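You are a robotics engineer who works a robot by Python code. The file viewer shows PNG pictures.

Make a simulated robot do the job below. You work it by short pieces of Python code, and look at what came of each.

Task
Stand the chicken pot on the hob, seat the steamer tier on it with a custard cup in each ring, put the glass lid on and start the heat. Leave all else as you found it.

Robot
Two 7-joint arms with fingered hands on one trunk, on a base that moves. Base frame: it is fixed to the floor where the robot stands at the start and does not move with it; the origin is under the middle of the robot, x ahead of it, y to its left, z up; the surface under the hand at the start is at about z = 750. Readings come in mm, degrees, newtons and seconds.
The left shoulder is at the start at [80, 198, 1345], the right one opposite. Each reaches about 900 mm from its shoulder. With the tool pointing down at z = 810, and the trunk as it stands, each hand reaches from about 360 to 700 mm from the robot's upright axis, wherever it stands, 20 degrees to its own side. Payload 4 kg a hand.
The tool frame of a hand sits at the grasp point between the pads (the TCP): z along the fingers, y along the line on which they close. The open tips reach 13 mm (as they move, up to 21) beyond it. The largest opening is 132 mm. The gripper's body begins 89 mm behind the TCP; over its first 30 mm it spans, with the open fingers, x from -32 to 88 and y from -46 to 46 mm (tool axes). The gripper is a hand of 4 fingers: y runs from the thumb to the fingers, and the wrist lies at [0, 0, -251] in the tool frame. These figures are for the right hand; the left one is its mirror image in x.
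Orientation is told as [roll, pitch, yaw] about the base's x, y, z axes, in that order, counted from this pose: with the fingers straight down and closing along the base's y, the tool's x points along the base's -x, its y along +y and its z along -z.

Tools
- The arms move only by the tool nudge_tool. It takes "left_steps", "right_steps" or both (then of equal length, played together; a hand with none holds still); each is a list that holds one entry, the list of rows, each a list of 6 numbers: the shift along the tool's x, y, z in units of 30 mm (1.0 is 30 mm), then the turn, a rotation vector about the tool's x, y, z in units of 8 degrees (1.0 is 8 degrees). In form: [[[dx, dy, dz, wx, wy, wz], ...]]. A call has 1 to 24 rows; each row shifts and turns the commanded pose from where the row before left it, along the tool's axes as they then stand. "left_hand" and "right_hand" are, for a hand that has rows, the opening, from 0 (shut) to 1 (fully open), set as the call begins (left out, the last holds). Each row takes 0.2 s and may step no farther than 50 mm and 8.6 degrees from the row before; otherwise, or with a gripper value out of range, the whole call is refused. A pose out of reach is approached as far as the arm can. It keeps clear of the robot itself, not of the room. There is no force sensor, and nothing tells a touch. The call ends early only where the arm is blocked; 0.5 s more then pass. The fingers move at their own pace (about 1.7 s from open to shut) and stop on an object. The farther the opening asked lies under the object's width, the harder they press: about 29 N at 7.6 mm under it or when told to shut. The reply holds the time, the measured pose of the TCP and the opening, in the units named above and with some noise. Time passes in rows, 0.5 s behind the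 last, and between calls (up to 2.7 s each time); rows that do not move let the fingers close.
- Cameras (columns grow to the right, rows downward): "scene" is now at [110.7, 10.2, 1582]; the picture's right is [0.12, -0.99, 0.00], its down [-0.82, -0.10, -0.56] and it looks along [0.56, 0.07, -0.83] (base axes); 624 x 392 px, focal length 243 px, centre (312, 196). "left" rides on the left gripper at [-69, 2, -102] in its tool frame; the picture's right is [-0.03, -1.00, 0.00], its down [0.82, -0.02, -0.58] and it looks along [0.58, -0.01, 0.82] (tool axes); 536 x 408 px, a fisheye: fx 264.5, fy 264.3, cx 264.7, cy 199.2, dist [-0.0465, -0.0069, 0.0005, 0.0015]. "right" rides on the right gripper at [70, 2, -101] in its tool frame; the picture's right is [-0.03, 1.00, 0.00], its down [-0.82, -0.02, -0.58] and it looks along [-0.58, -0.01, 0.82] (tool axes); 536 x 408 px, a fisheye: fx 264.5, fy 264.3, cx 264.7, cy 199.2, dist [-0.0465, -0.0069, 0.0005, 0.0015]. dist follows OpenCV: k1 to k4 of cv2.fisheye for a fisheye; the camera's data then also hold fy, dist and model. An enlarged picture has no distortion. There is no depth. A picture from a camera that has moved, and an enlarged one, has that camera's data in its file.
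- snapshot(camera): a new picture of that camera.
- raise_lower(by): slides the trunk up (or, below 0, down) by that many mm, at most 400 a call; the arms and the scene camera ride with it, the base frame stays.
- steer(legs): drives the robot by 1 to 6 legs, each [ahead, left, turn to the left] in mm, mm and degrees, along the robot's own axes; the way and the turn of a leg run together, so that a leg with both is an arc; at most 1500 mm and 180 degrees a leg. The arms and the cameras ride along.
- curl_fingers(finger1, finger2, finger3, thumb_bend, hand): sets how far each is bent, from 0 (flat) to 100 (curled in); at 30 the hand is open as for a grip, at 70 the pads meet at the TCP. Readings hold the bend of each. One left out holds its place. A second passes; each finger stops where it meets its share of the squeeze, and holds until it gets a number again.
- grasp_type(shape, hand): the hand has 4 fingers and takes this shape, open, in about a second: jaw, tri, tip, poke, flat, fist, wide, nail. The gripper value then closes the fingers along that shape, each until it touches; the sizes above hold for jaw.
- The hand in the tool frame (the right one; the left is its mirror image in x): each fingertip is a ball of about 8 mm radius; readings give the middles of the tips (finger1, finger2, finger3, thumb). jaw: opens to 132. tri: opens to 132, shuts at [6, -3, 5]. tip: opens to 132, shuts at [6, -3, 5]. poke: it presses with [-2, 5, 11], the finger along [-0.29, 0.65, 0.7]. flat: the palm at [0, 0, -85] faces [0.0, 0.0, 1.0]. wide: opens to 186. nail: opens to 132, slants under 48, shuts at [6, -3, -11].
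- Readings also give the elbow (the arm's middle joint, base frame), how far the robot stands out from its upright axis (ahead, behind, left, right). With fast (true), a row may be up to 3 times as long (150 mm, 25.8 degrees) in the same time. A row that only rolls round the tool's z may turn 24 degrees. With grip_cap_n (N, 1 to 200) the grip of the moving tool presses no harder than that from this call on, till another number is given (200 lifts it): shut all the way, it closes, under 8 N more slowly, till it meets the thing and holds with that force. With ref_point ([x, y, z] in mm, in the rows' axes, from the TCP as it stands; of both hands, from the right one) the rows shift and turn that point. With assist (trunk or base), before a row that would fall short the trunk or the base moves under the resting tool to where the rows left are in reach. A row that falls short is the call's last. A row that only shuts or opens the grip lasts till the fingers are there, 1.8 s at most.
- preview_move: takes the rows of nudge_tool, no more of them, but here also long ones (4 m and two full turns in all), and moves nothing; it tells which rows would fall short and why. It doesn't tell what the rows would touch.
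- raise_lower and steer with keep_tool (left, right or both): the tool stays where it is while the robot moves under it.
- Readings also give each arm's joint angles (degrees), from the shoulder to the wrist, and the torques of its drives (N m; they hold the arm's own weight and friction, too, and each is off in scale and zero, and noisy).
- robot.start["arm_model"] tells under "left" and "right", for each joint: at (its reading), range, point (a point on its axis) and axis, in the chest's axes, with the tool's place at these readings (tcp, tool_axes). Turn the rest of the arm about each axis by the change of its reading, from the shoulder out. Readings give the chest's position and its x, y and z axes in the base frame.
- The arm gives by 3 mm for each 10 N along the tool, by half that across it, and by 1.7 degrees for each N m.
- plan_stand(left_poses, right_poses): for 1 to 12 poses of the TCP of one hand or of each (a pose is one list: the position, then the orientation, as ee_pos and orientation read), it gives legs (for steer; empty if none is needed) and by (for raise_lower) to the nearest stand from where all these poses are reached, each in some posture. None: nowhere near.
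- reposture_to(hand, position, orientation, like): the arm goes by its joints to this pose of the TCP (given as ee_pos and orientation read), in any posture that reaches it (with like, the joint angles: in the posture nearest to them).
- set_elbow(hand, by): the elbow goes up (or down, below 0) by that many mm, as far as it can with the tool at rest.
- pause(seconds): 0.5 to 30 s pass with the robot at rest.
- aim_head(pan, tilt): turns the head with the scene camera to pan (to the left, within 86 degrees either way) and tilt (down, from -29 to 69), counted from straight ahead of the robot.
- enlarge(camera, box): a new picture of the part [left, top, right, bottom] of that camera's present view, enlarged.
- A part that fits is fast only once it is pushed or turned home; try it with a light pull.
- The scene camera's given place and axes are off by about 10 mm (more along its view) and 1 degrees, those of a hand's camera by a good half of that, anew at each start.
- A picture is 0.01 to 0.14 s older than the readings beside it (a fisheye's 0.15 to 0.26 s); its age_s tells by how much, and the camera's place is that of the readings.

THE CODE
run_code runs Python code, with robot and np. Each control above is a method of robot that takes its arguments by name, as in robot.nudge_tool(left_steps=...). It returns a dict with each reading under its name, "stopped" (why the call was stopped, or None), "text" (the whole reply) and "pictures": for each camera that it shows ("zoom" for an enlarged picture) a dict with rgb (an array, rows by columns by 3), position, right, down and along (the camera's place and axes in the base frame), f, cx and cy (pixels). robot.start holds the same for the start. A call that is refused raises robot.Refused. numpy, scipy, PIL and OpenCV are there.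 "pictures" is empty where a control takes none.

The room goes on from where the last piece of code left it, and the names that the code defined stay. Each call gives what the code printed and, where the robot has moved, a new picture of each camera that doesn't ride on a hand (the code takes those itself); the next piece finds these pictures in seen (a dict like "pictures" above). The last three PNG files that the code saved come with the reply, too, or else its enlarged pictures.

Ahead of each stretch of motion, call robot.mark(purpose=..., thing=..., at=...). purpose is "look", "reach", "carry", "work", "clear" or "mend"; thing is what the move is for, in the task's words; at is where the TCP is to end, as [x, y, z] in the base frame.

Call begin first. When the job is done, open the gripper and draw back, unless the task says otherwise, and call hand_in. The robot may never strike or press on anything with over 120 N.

Request:
begin()

```text
The code runs in /workdir/runs/start0.
t: 0.0
left_ee_pos: [390.8, 242.2, 900.9]
left_orientation: [0.0, 0.1, 0.1]
left_finger_gap: 131.9
left_shape: jaw
left_bend: [30.0, 30.0, 30.0, 30.0]
left_fingertips: [[-17.3, 74.2, 4.7], [17.9, 74.4, 5.5], [18.7, -74.0, 4.5], [-19.0, -74.0, 4.8]]
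left_joint angles: [8.2, -37.2, 66.8, 80.2, 55.1, -141.6, 137.0]
left_joint torques: [0.36, 5.4, 10.47, 5.67, 0.03, 0.14, -0.04]
left_elbow: [91.3, 199.7, 1082.5]
right_ee_pos: [372.3, -108.2, 973.6]
right_orientation: [-0.1, 0.1, 0.0]
right_finger_gap: 131.8
right_shape: jaw
right_bend: [30.0, 30.0, 30.0, 30.0]
right_fingertips: [[18.3, 74.1, 4.9], [-18.3, 74.0, 4.2], [-18.1, -73.9, 4.9], [18.5, -73.9, 5.0]]
right_joint angles: [-17.0, -43.1, 82.3, 78.8, 105.8, 163.9, 32.9]
right_joint torques: [0.12, 5.44, 11.93, 5.55, 0.03, -0.05, -0.05]
right_elbow: [97.5, -190.3, 1117.9]
trunk travel left (down, up): [-755.0, 85.0]
robot x, y, heading: [-1.9, 1.6, 0.0]
stands out: [485.0, 275.0, 325.0, 299.0]
chest position: [1.2, 1.0, 1343.8]
chest axes: [[1.0, 0.0, -0.0011], [0.0, 1.0, -0.0002], [0.0011, 0.0002, 1.0]]
head pan, tilt: [7.1, 55.9]
at 0 s; pictures: scene
```

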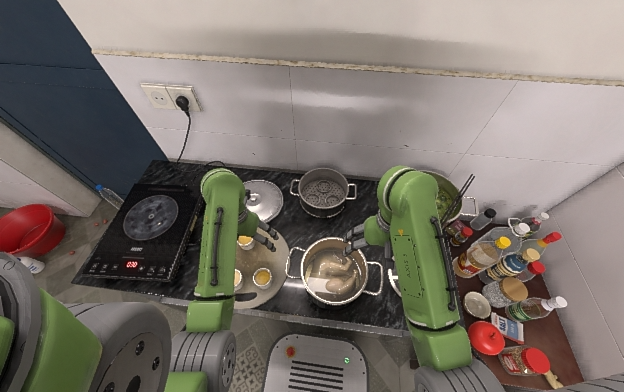

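```python
from PIL import Image
import json
def save(p,name,scale=1):
    im=Image.fromarray(p['rgb'])
    if scale!=1: im=im.resize((int(im.width*scale),int(im.height*scale)),Image.LANCZOS)
    im.save(name)
print(robot.start.keys())
print(robot.start['arm_model'])
s=robot.start['pictures']['scene']
print({k:v for k,v in s.items() if k!='rgb'})
z=robot.enlarge(camera='scene',box=[60,130,300,330]); 
print(z['text'])
Z1=z['pictures']['zoom']; save(Z1,'z1.png')
print({k:v for k,v in Z1.items() if k!='rgb'}, Z1['rgb'].shape)
z=robot.enlarge(camera='scene',box=[220,140,440,330]); Z2=z['pictures']['zoom']; save(Z2,'z2.png')
z=robot.enlarge(camera='scene',box=[360,140,620,392]); Z3=z['pictures']['zoom']; save(Z3,'z3.png')
```

```text
dict_keys(['stopped', 'text', 't', 'left_ee_pos', 'left_orientation', 'left_finger_gap', 'left_shape', 'left_bend', 'left_fingertips', 'left_joint angles', 'left_joint torques', 'left_elbow', 'right_ee_pos', 'right_orientation', 'right_finger_gap', 'right_shape', 'right_bend', 'right_fingertips', 'right_joint angles', 'right_joint torques', 'right_elbow', 'trunk travel left (down, up)', 'robot x, y, heading', 'stands out', 'chest position', 'chest axes', 'head pan, tilt', 'pictures', 'arm_model'])
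{'left': {'at': [8.16, -37.22, 66.85, 80.16, 55.15, -141.63, 137.0], 'range': [[-107.0, 107.0], [-66.0, 124.0], [-26.0, 95.0], [2.0, 147.0], [-164.0, 164.0], [-164.0, 164.0], [-172.0, 172.0]], 'point': [[78.4, 197.2, 100.3], [78.6, 197.3, 0.3], [-21.9, 182.9, -133.6], [91.5, 199.1, -261.6], [194.5, 213.9, -262.4], [387.7, 241.6, -191.9], [387.8, 241.6, -261.9]], 'axis': [[-0.0011, -0.0002, 1.0], [0.1419, -0.9899, -0.0001], [0.1419, -0.9899, -0.0001], [0.1419, -0.9899, -0.0001], [-0.9311, -0.1334, -0.3396], [-0.6343, -0.5908, 0.4985], [-0.0018, -0.0008, 1.0]], 'slides': [False, False, False, False, False, False, False], 'tcp': [388.1, 241.8, -443.3], 'tool_axes': [[-1.0, 0.0002, -0.0018], [0.0002, 1.0, 0.0008], [0.0018, 0.0008, -1.0]]}, 'right': {'at': [-17.03, -43.08, 82.32, 78.81, 105.82, 163.87, 32.85], 'range': [[-107.0, 107.0], [-66.0, 124.0], [-26.0, 95.0], [2.0, 147.0], [-164.0, 164.0], [-164.0, 164.0], [-172.0, 172.0]], 'point': [[78.4, -197.8, 100.2], [78.6, -197.8, 0.2], [-31.0, -231.4, -122.6], [97.4, -192.1, -229.7], [196.0, -161.9, -215.5], [370.9, -108.3, -117.7], [371.0, -108.3, -187.7]], 'axis': [[0.0011, 0.0002, -1.0], [0.2928, -0.9562, 0.0001], [0.2928, -0.9562, 0.0001], [0.2928, -0.9562, 0.0001], [0.8433, 0.2583, 0.4712], [0.7281, 0.4698, -0.4991], [0.0012, 0.0003, -1.0]], 'slides': [False, False, False, False, False, False, False], 'tcp': [371.3, -108.2, -369.1], 'tool_axes': [[-1.0, 0.0, -0.0012], [0.0, 1.0, 0.0003], [0.0012, 0.0003, -1.0]]}}
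{'position': array([ 110.7,   10.2, 1582. ]), 'right': array([ 1.241e-01, -9.923e-01,  1.000e-04]), 'down': array([-0.8222, -0.1028, -0.5599]), 'along': array([ 0.5556,  0.0694, -0.8286]), 'f': 242.6, 'cx': 312.0, 'cy': 196.0, 'age_s': 0.024}
1.96 times; it has an f, cx and cy of its own
{'position': array([ 110.7,   10.2, 1582. ]), 'right': array([ 1.241e-01, -9.923e-01,  1.000e-04]), 'down': array([-0.8222, -0.1028, -0.5599]), 'along': array([ 0.5556,  0.0694, -0.8286]), 'f': 475.5, 'cx': 570.7, 'cy': 129.4, 'age_s': 0.024} (392, 624, 3)
at 0 s; pictures: z1.png, z2.png, z3.png
```

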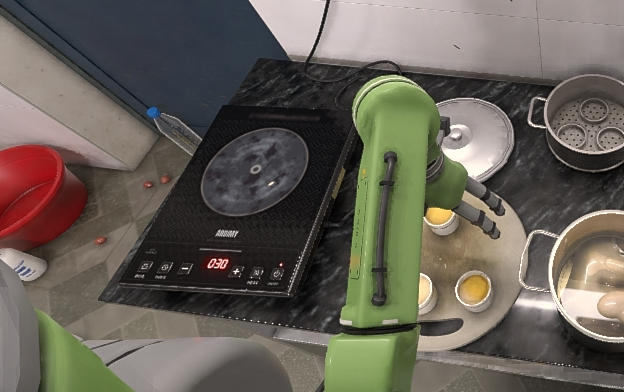

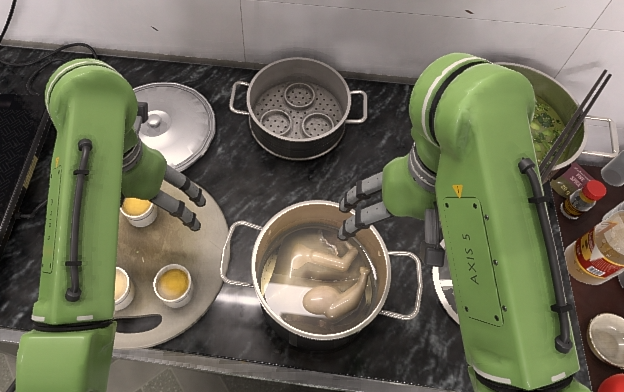

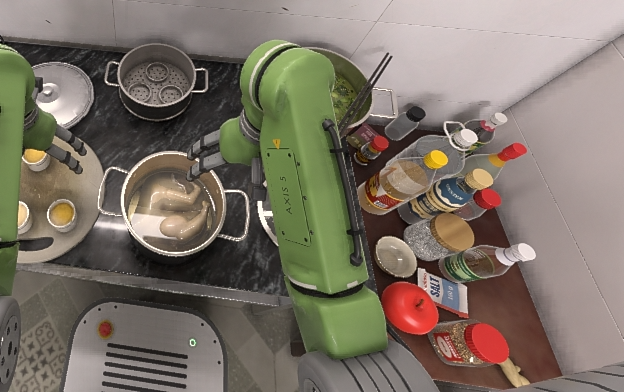

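```python
r=robot.snapshot(camera='left'); L0=r['pictures']['left']; save(L0,'l0.png',2)
print({k:v for k,v in L0.items() if k!='rgb'})
r=robot.snapshot(camera='right'); R0=r['pictures']['right']; save(R0,'r0.png',2)
print({k:v for k,v in R0.items() if k!='rgb'})
z=robot.enlarge(camera='scene',box=[85,235,190,295]); Z4=z['pictures']['zoom']; save(Z4,'z4.png',2)
```

```text
{'position': array([ 460.1,  243.6, 1002.3]), 'right': array([ 0.0254, -0.9997,  0.001 ]), 'down': array([-0.8161, -0.0201,  0.5775]), 'along': array([-0.5774, -0.0155, -0.8164]), 'f': 264.5, 'cx': 264.7, 'cy': 199.2, 'fy': 264.3, 'dist': array([-0.0465, -0.0069,  0.0005,  0.0015]), 'model': 'fisheye', 'age_s': 0.187}
{'position': array([ 303.2, -106.5, 1077.5]), 'right': array([ 2.450e-02,  9.997e-01, -3.000e-04]), 'down': array([ 0.8166, -0.0198,  0.577 ]), 'along': array([ 0.5768, -0.0144, -0.8167]), 'f': 264.5, 'cx': 264.7, 'cy': 199.2, 'fy': 264.3, 'dist': array([-0.0465, -0.0069,  0.0005,  0.0015]), 'model': 'fisheye', 'age_s': 0.189}
at 0 s; pictures: l0.png, r0.png, z4.png
```

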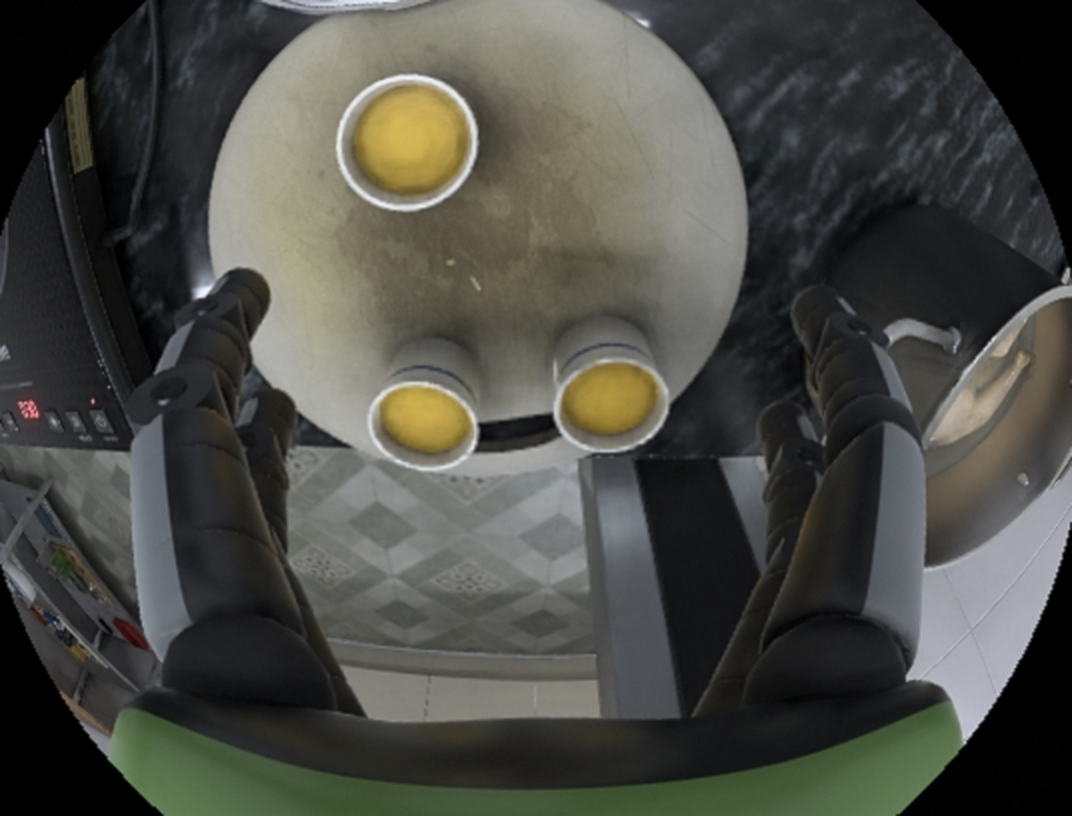

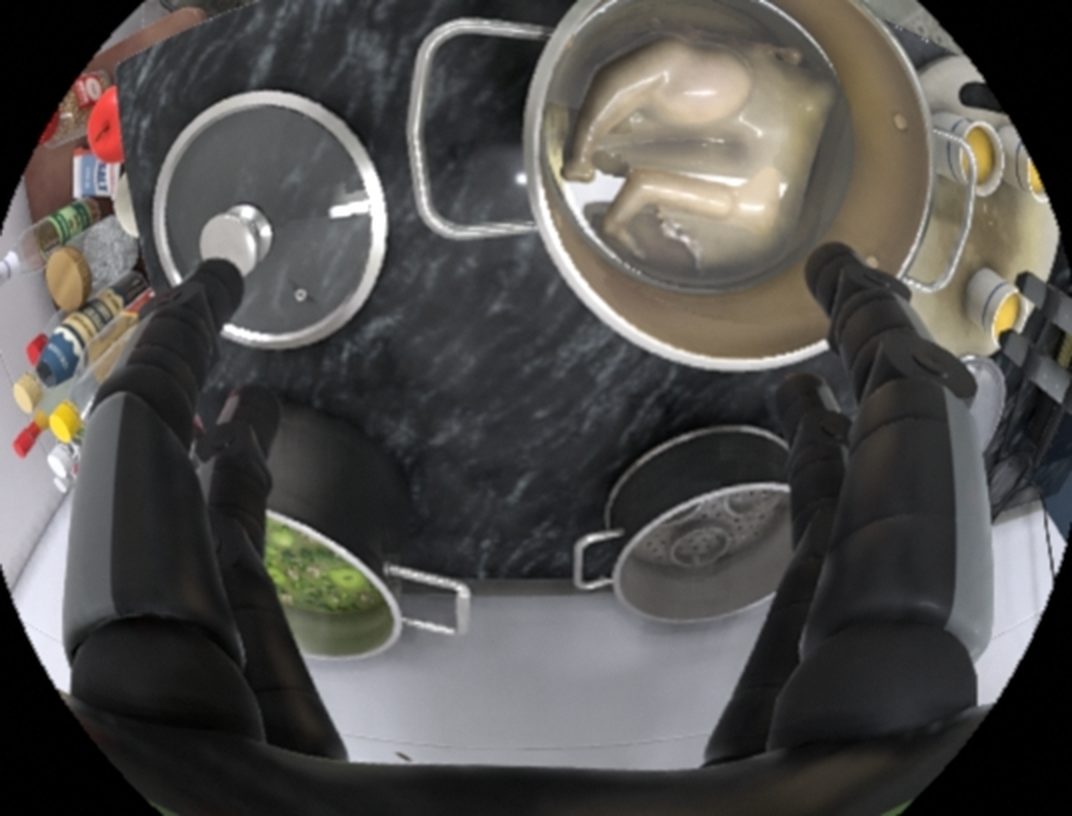

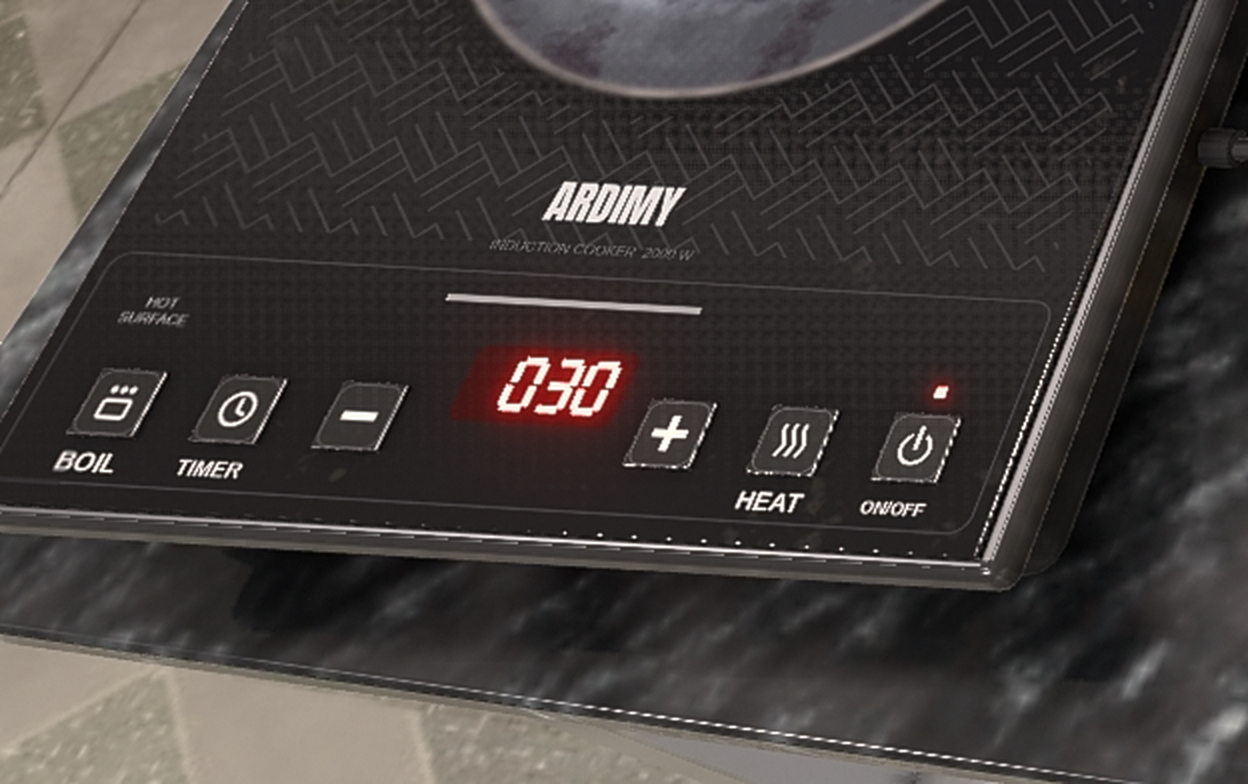

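```python
import cv2
from scipy.spatial.transform import Rotation as Rot
from scipy.optimize import least_squares
def ray(p,u,v):
    if p.get('model')=='fisheye':
        K=np.array([[p['f'],0,p['cx']],[0,p['fy'],p['cy']],[0,0,1.]])
        xy=cv2.fisheye.undistortPoints(np.array([[[u,v]]],float),K,np.array(p['dist'],float))[0,0]
    else:
        xy=np.array([(u-p['cx'])/p['f'],(v-p['cy'])/p.get('fy',p['f'])])
    d=xy[0]*np.array(p['right'])+xy[1]*np.array(p['down'])+np.array(p['along'])
    return np.array(p['position'],float), d/np.linalg.norm(d)
def onz(p,u,v,z):
    o,d=ray(p,u,v); return o+d*(z-o[2])/d[2]
def proj(p,P):
    P=np.atleast_2d(np.array(P,float))-np.array(p['position'])
    x=P@np.array(p['right']); y=P@np.array(p['down']); z=P@np.array(p['along'])
    if p.get('model')=='fisheye':
        r=np.hypot(x,y); th=np.arctan2(r,z); k=p['dist']
        td=th*(1+k[0]*th**2+k[1]*th**4+k[2]*th**6+k[3]*th**8)
        s=td/np.maximum(r,1e-9)
        return np.stack([p['f']*x*s+p['cx'],p['fy']*y*s+p['cy']],1)
    return np.stack([p['f']*x/z+p['cx'],p.get('fy',p['f'])*y/z+p['cy']],1)
def tri(obs):
    A=np.zeros((3,3));b=np.zeros(3)
    rs=[ray(*o) for o in obs]
    for o,d in rs:
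        M=np.eye(3)-np.outer(d,d);A+=M;b+=M@o
    P=np.linalg.solve(A,b)
    return P,[float(np.linalg.norm(np.cross(P-o,d))) for o,d in rs]
np.set_printoptions(precision=1,suppress=True)
S0=robot.start['pictures']['scene']
def zoom(cam,box,name,scale=2):
    z=robot.enlarge(camera=cam,box=box)['pictures']['zoom']; save(z,name,scale); return z
Zp=zoom('scene',[275,228,395,315],'a.png')
Zs=zoom('scene',[283,160,365,222],'b.png')
Zh=zoom('scene',[70,170,215,295],'c.png')
for z in (Zp,Zs,Zh): print(z['f'],z['cx'],z['cy'],z['rgb'].shape)
```

```text
1093.1 208.4 -144.2 (392, 624, 3)
1533.8 236.1 227.6 (392, 624, 3)
760.8 843.6 81.5 (392, 624, 3)
at 0 s; pictures: a.png, b.png, c.png
```

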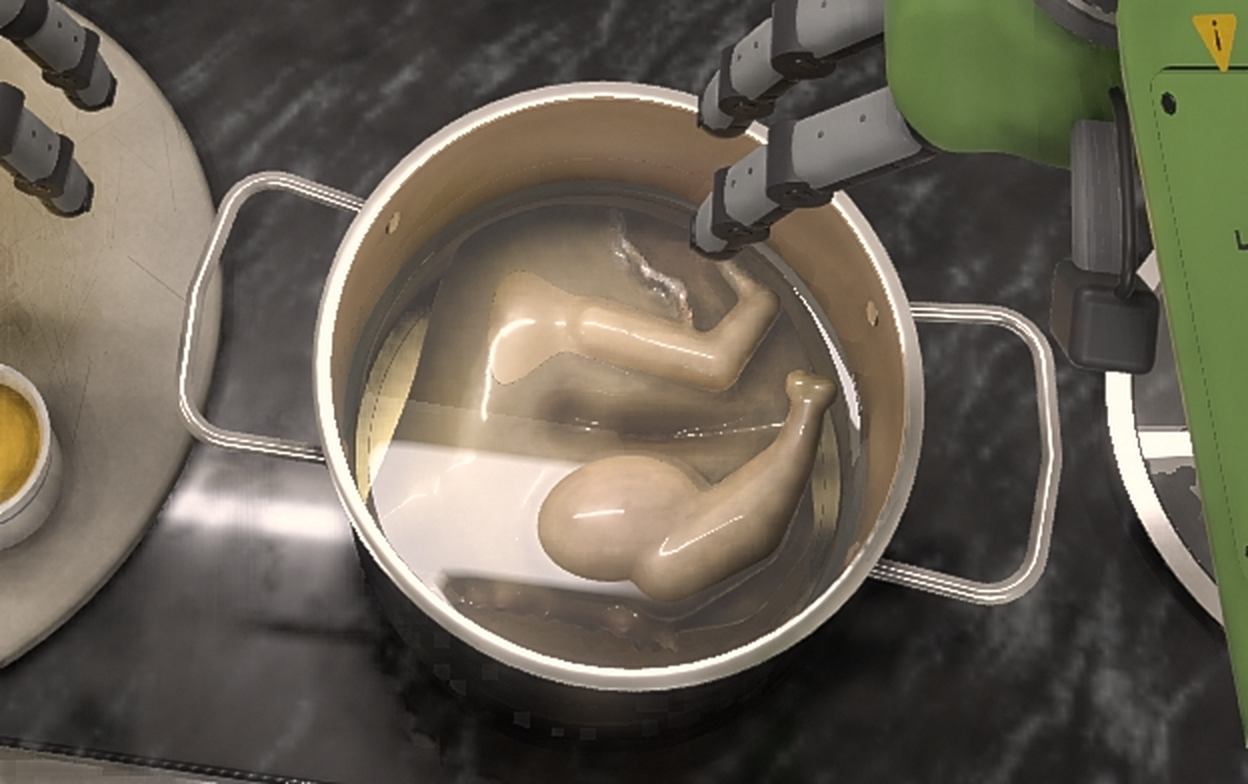

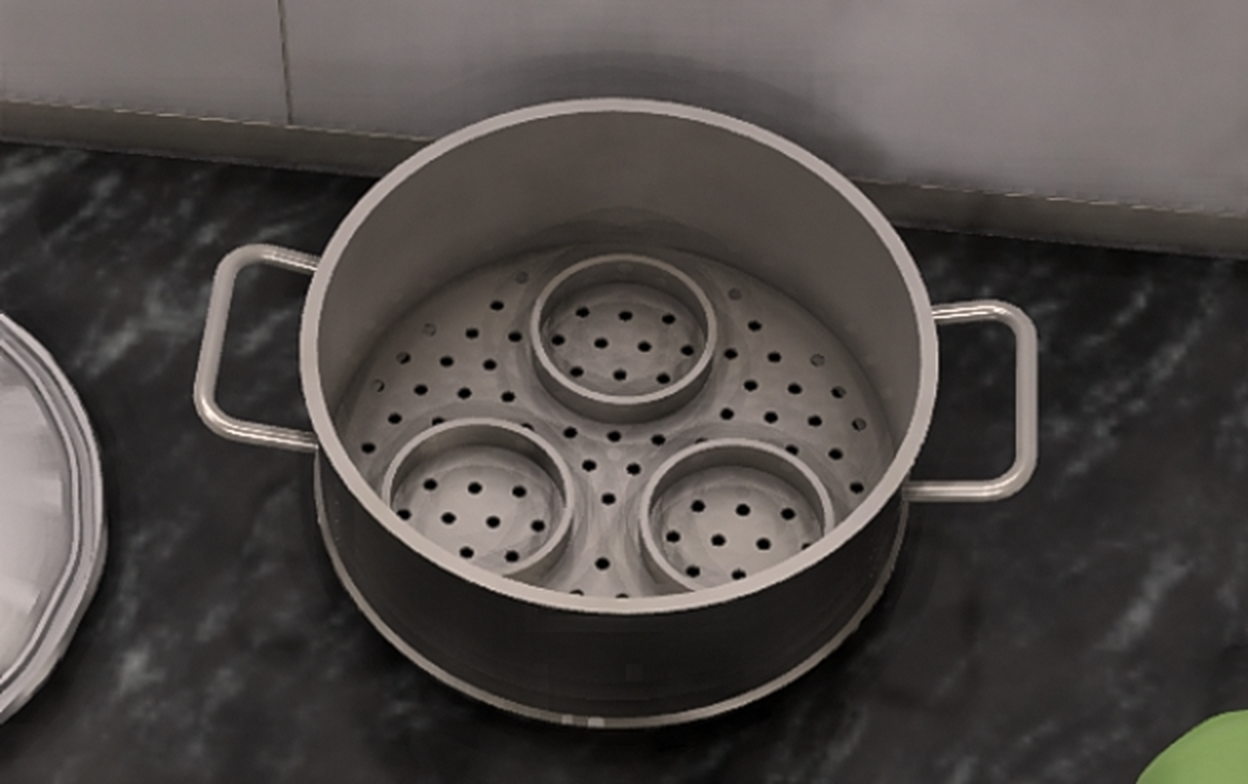

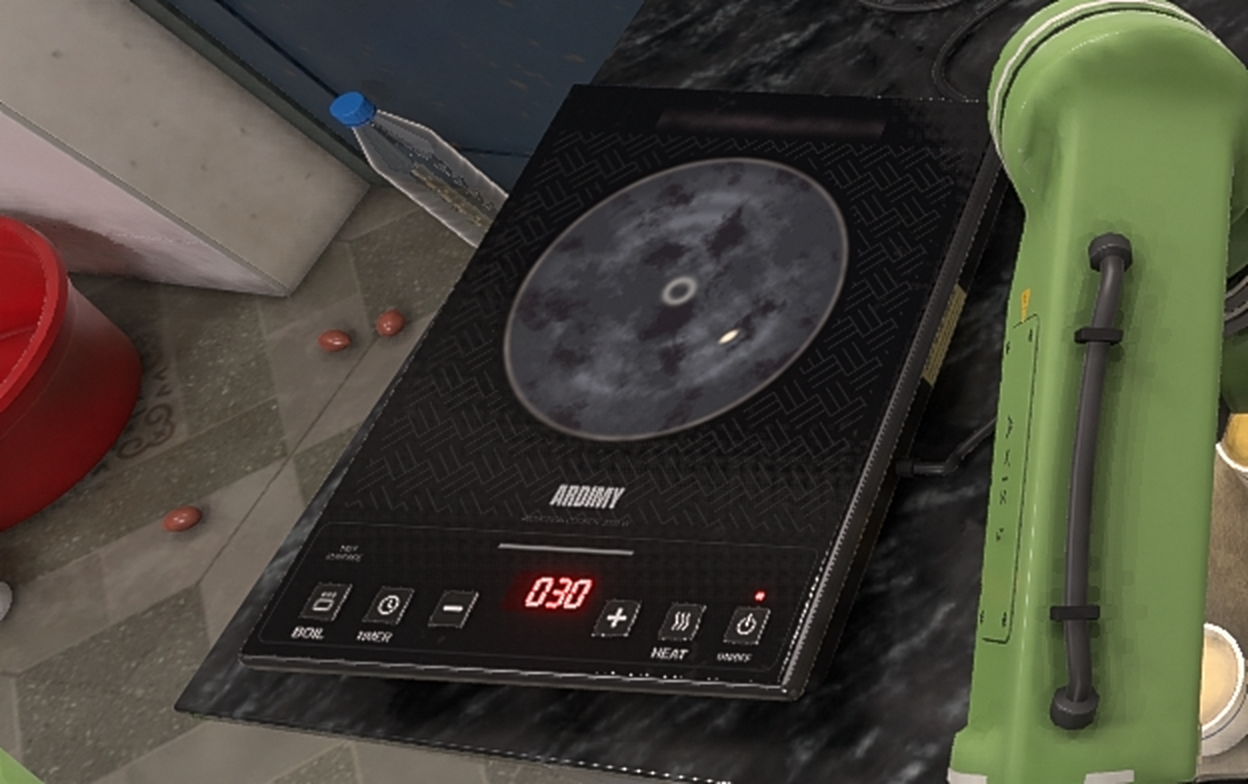

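```python
Rp=zoom('right',[190,0,500,200],'a.png')
Lp=zoom('left',[400,90,536,300],'b.png')
Rs=zoom('right',[275,200,420,320],'c.png')
for z in (Rp,Lp,Rs): print({k:v for k,v in z.items() if k!='rgb'},z['rgb'].shape)
```

```text
{'position': array([ 303.2, -106.5, 1077.5]), 'right': array([ 0.,  1., -0.]), 'down': array([ 0.8, -0. ,  0.6]), 'along': array([ 0.6, -0. , -0.8]), 'f': 211.7, 'cx': 81.7, 'cy': 453.9, 'age_s': 0.189} (536, 536, 3)
{'position': array([ 460.1,  243.6, 1002.3]), 'right': array([ 0., -1.,  0.]), 'down': array([-0.8, -0. ,  0.6]), 'along': array([-0.6, -0. , -0.8]), 'f': 125.0, 'cx': 267.8, 'cy': 267.8, 'age_s': 0.187} (536, 536, 3)
{'position': array([ 303.2, -106.5, 1077.5]), 'right': array([ 0.,  1., -0.]), 'down': array([ 0.8, -0. ,  0.6]), 'along': array([ 0.6, -0. , -0.8]), 'f': 743.5, 'cx': -29.2, 'cy': 46.7, 'age_s': 0.189} (536, 536, 3)
at 0 s; pictures: a.png, b.png, c.png
```

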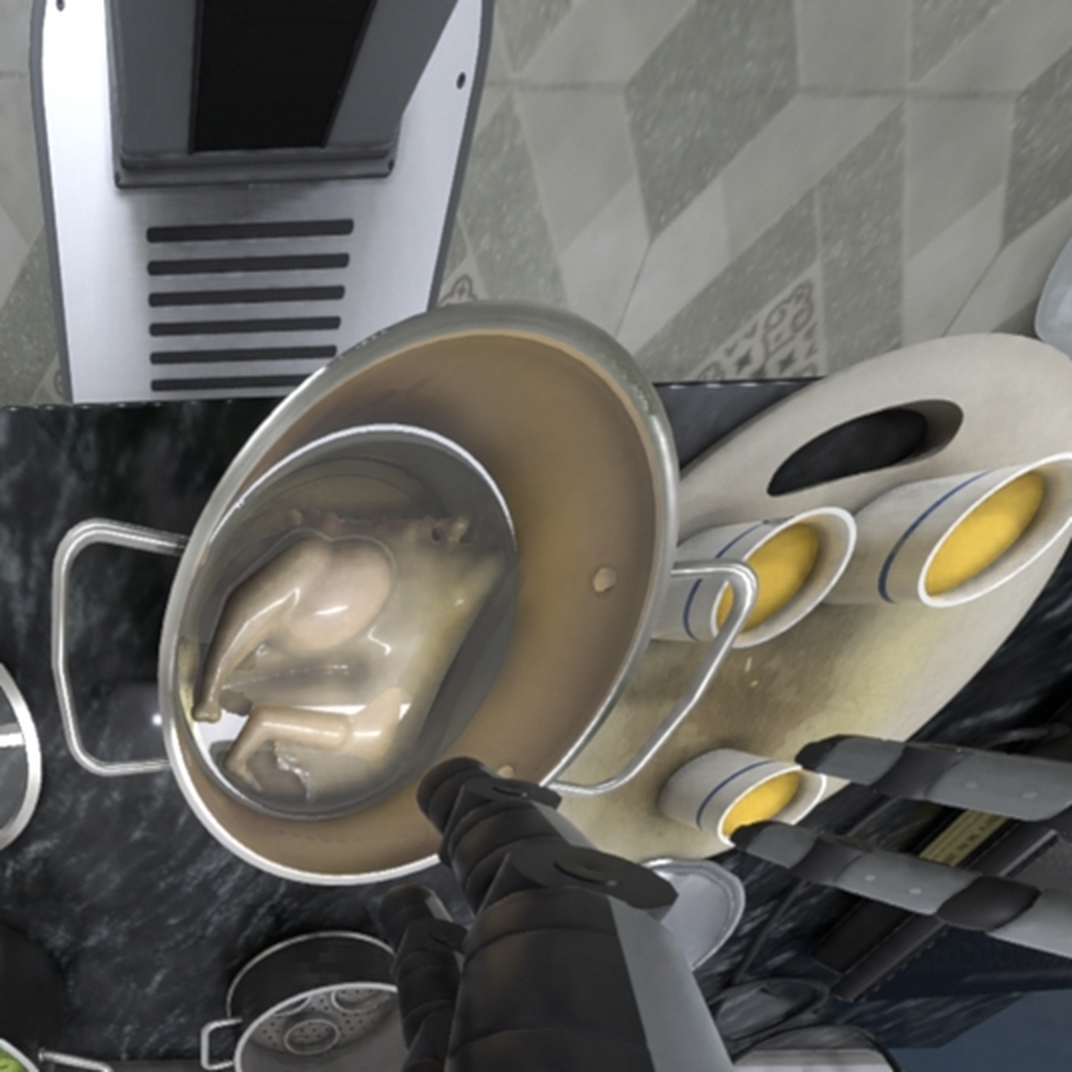

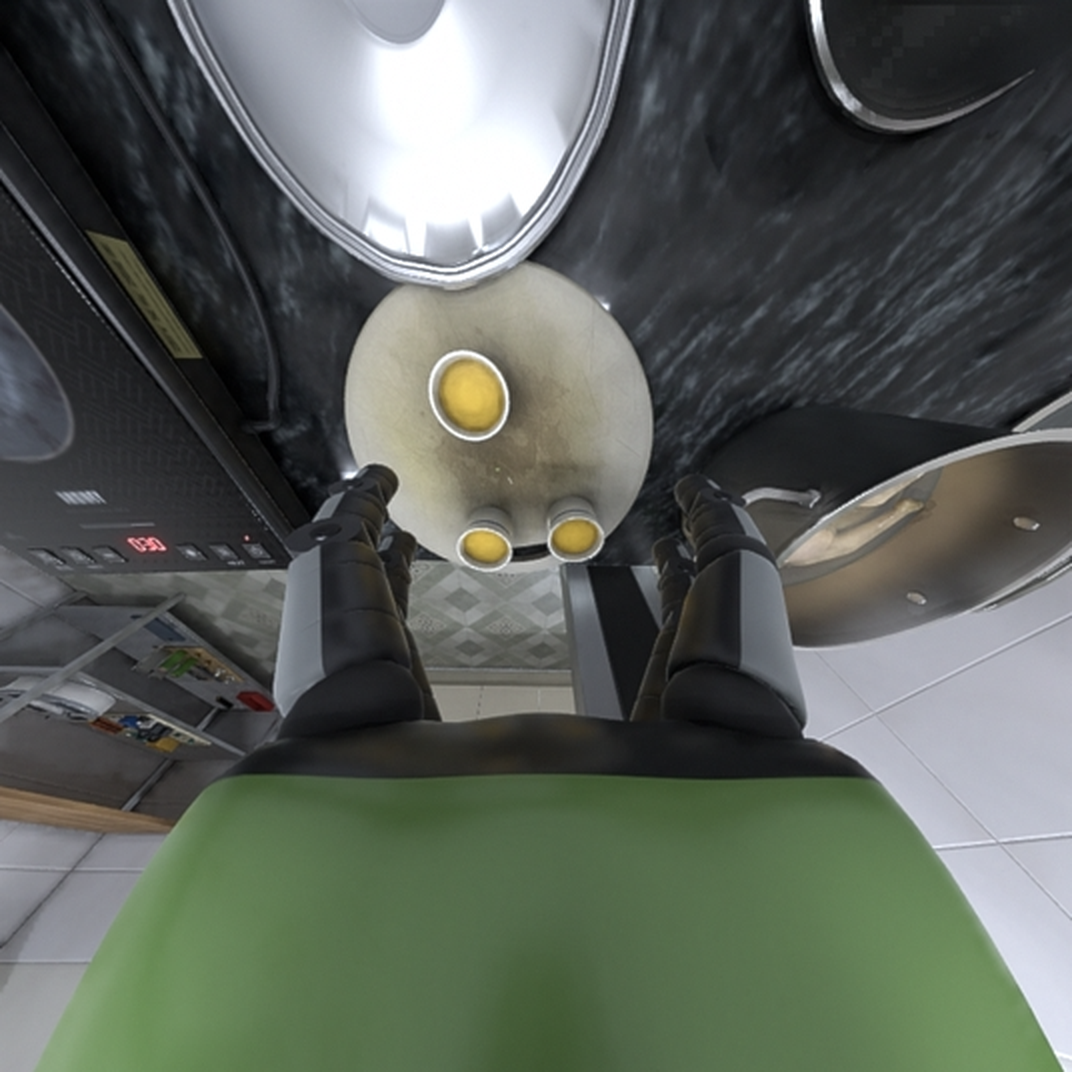

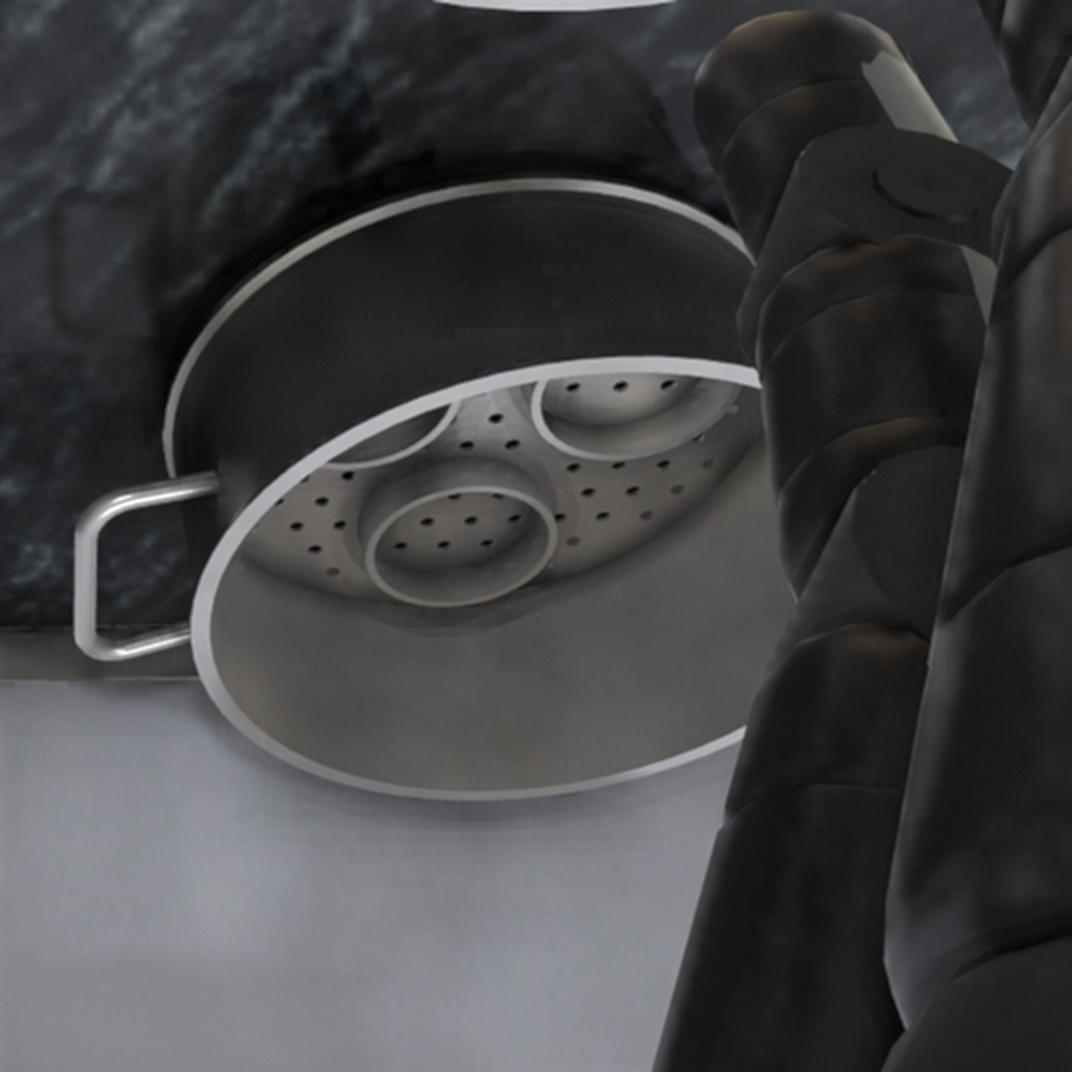

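```python
def h(pts,s=2): return [((u+0.5)/s-0.5,(v+0.5)/s-0.5) for u,v in pts]
def fitcircle(obs,x0,fixz=None,fixr=None):
    def unpack(x):
        return x[0],x[1],(x[2] if fixz is None else fixz),(x[3] if fixr is None else fixr)
    def res(x):
        cx,cy,cz,r=unpack(x); out=[]
        a=np.linspace(0,2*np.pi,1440)
        C=np.stack([cx+r*np.cos(a),cy+r*np.sin(a),np.full_like(a,cz)],1)
        for p,pts in obs:
            for u,v in pts:
                o,d=ray(p,u,v)
                P=o+d*(cz-o[2])/d[2]
                rad=P[:2]-[cx,cy]; n=np.r_[rad/np.linalg.norm(rad),0]; t=np.cross([0,0,1],n)
                m=np.cross(t,d); m/=np.linalg.norm(m)
                out.append((np.linalg.norm(rad)-r)*abs(m@n))
        return np.array(out)
    s=least_squares(res,x0)
    return np.array(unpack(s.x)),float(np.sqrt(np.mean(s.fun**2)))
potS=h([(620,82),(316,370),(640,692),(924,400),(400,165),(480,113),(880,250),(384,572),(490,660),(760,662),(860,585),(335,270)])
potR=h([(160,660),(190,520),(260,415),(360,340),(490,301),(600,330),(660,400),(680,510),(660,620),(600,730),(340,885),(220,835),(180,770)])
print('pot',fitcircle([(Zp,potS),(Rp,potR)],[330,0,900,110]))
stS=h([(620,98),(302,350),(939,360),(620,614),(380,180),(860,190),(400,540),(850,545),(500,115),(760,122)])
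stR=h([(192,630),(230,530),(330,440),(480,377),(640,356),(750,366),(215,700),(300,770),(480,800),(640,778),(740,741)])
print('steamer',fitcircle([(Zs,stS),(Rs,stR)],[650,0,860,110]))
stbS=h([(315,480),(350,600),(450,685),(620,730),(780,690),(880,595),(908,520)])
stbR=h([(163,430),(200,335),(300,245),(430,192),(550,178),(660,196),(740,236)])
print('steamer flange',fitcircle([(Zs,stbS),(Rs,stbR)],[650,0,780,110]))
# handles
for n,a,b in [('pot R handle near corner',(1020,585),(80,535)),('pot R far corner',(1025,322),(85,757)),('pot L near corner',(197,425),(742,575)),('pot L far corner',(248,186),(612,782))]:
    print(n,tri([(Zp,*h([a])[0]),(Rp,*h([b])[0])]))
for n,a,b in [('st R near',(1020,482),(92,513)),('st R far',(1018,316),(92,645))]:
    print(n,tri([(Zs,*h([a])[0]),(Rs,*h([b])[0])]))
```

```text
pot (array([330.2, -21.8, 896.4,  92.3]), 3.6373949244630364)
steamer (array([659. ,  40. , 829. ,  95.6]), 5.074153339658609)
steamer flange (array([637.4,  35.2, 782.2,  90.3]), 4.11105927496418)
pot R handle near corner (array([ 281.5, -140.4,  901. ]), [8.093033885878715, 8.093033885878615])
pot R far corner (array([ 315. , -118.8, 1028.6]), [3.4695141763357444, 3.469514176335834])
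pot L near corner (array([299.5, 103.7, 882.7]), [1.406730342569029, 1.4067303425689661])
pot L far corner (array([377.5, 101.1, 883.2]), [3.502575644724287, 3.5025756447243324])
st R near (array([625.5, -81.5, 822.6]), [8.10162225330263, 8.101622253302631])
st R far (array([691.5, -79.4, 817. ]), [8.528352123567116, 8.528352123567004])
at 0 s; pictures: none, as the robot has not moved
```

```python
R_DOWN=np.array([[-1,0,0],[0,1,0],[0,0,-1.]])
def Rof(o): return Rot.from_euler('xyz',o,degrees=True).as_matrix()@R_DOWN
def oof(R): return Rot.from_matrix(R@R_DOWN.T).as_euler('xyz',degrees=True)
def tips(st,hand):
    return np.array(st[hand+'_ee_pos'])+np.array(st[hand+'_fingertips'])@Rof(st[hand+'_orientation']).T
def overlay(p,name,pts=(),curves=(),scale=2,balls=()):
    im=np.array(Image.fromarray(p['rgb']).resize((p['rgb'].shape[1]*scale,p['rgb'].shape[0]*scale),Image.LANCZOS))
    f=lambda q:(q+0.5)*scale-0.5
    for P in pts:
        q=f(proj(p,P)[0]); cv2.drawMarker(im,(int(round(q[0])),int(round(q[1]))),(255,0,0),cv2.MARKER_CROSS,12,1)
    for C in curves:
        q=f(proj(p,C)); q=np.clip(q,-5000,5000); cv2.polylines(im,[(q*16).astype(np.int32)],False,(0,255,0),1,cv2.LINE_AA,4)
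    for P,r in balls:
        d=np.array(P)-p['position']; d/=np.linalg.norm(d); a=np.cross(d,[0.3,0.5,0.1]); a/=np.linalg.norm(a); b=np.cross(d,a)
        t=np.linspace(0,2*np.pi,40)[:,None]
        q=f(proj(p,P+r*(a*np.cos(t)+b*np.sin(t)))); q=np.clip(q,-5000,5000); cv2.polylines(im,[(q*16).astype(np.int32)],False,(255,0,255),1,cv2.LINE_AA,4)
    Image.fromarray(im).save(name)
def circ(c,r):
    a=np.linspace(0,2*np.pi,120); return np.stack([c[0]+r*np.cos(a),c[1]+r*np.sin(a),np.full_like(a,c[2])],1)
st0=robot.start
TL=tips(st0,'left');TR=tips(st0,'right');print(TL,TR)
Za=robot.enlarge(camera='scene',box=[225,215,310,280])['pictures']['zoom']
overlay(Za,'a.png',balls=[(t,8) for t in TL])
Zb=robot.enlarge(camera='scene',box=[320,220,400,270])['pictures']['zoom']
overlay(Zb,'b.png',balls=[(t,8) for t in TR])
overlay(R0,'c.png',balls=[(t,8) for t in np.r_[TR,TL]])
```

```text
[[408.  316.4 896.2]
 [372.8 316.6 895.4]
 [372.2 168.2 896.4]
 [409.9 168.2 896.1]] [[ 354.   -34.1  968.6]
 [ 390.6  -34.2  969.2]
 [ 390.4 -182.1  968.8]
 [ 353.8 -182.1  968.8]]
at 0 s; pictures: a.png, b.png, c.png
```

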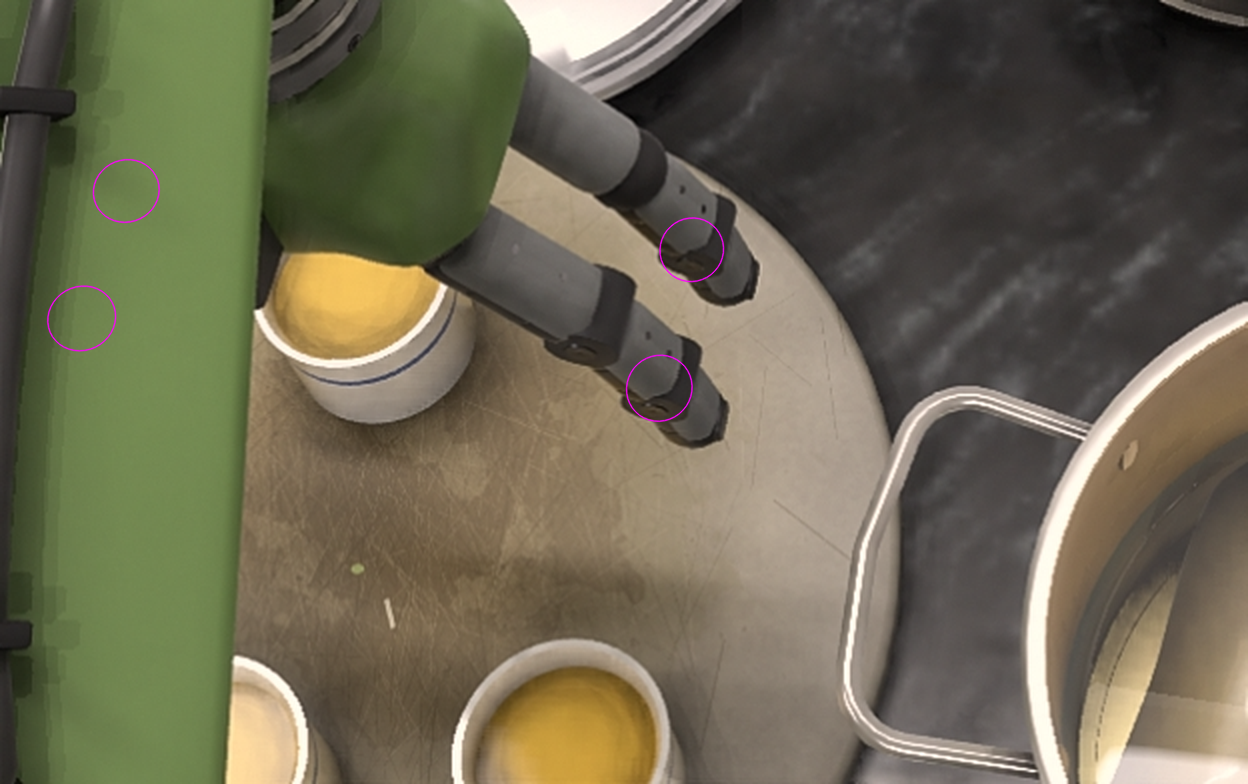

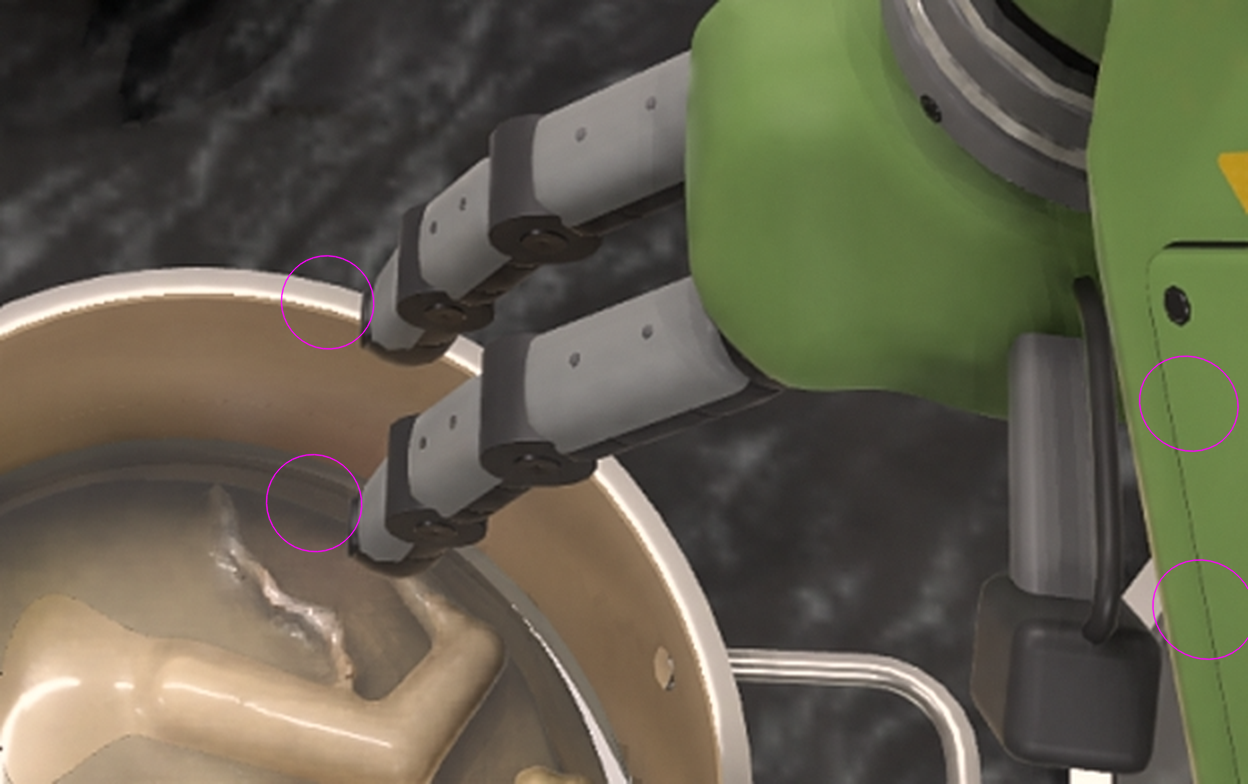

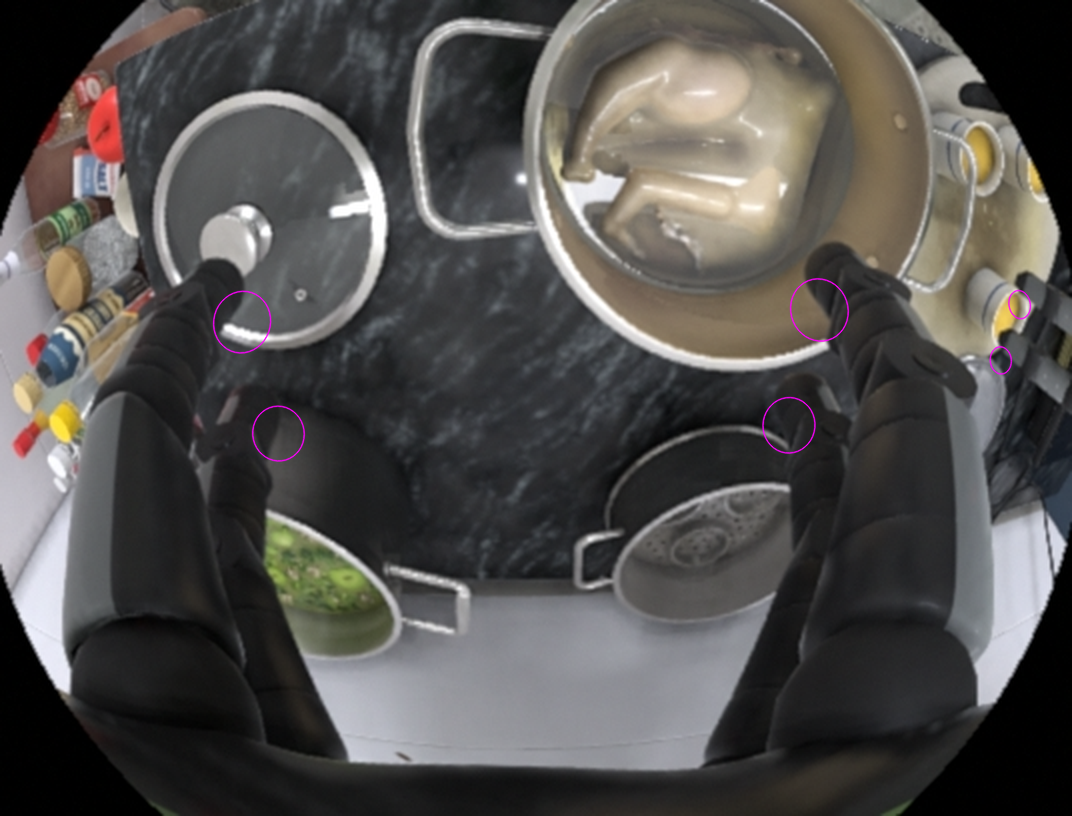

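```python
La=zoom('left',[150,25,345,245],'a.png')
Lb=zoom('left',[0,165,75,235],'b.png')
Ra=zoom('right',[70,35,205,185],'c.png')
for z in (La,Lb,Ra): print(z['f'],z['cx'],z['cy'],z['rgb'].shape)
```

```text
497.0 317.0 441.6 (536, 536, 3)
583.7 1065.8 264.5 (536, 536, 3)
532.7 658.6 560.5 (536, 536, 3)
at 0 s; pictures: a.png, b.png, c.png
```

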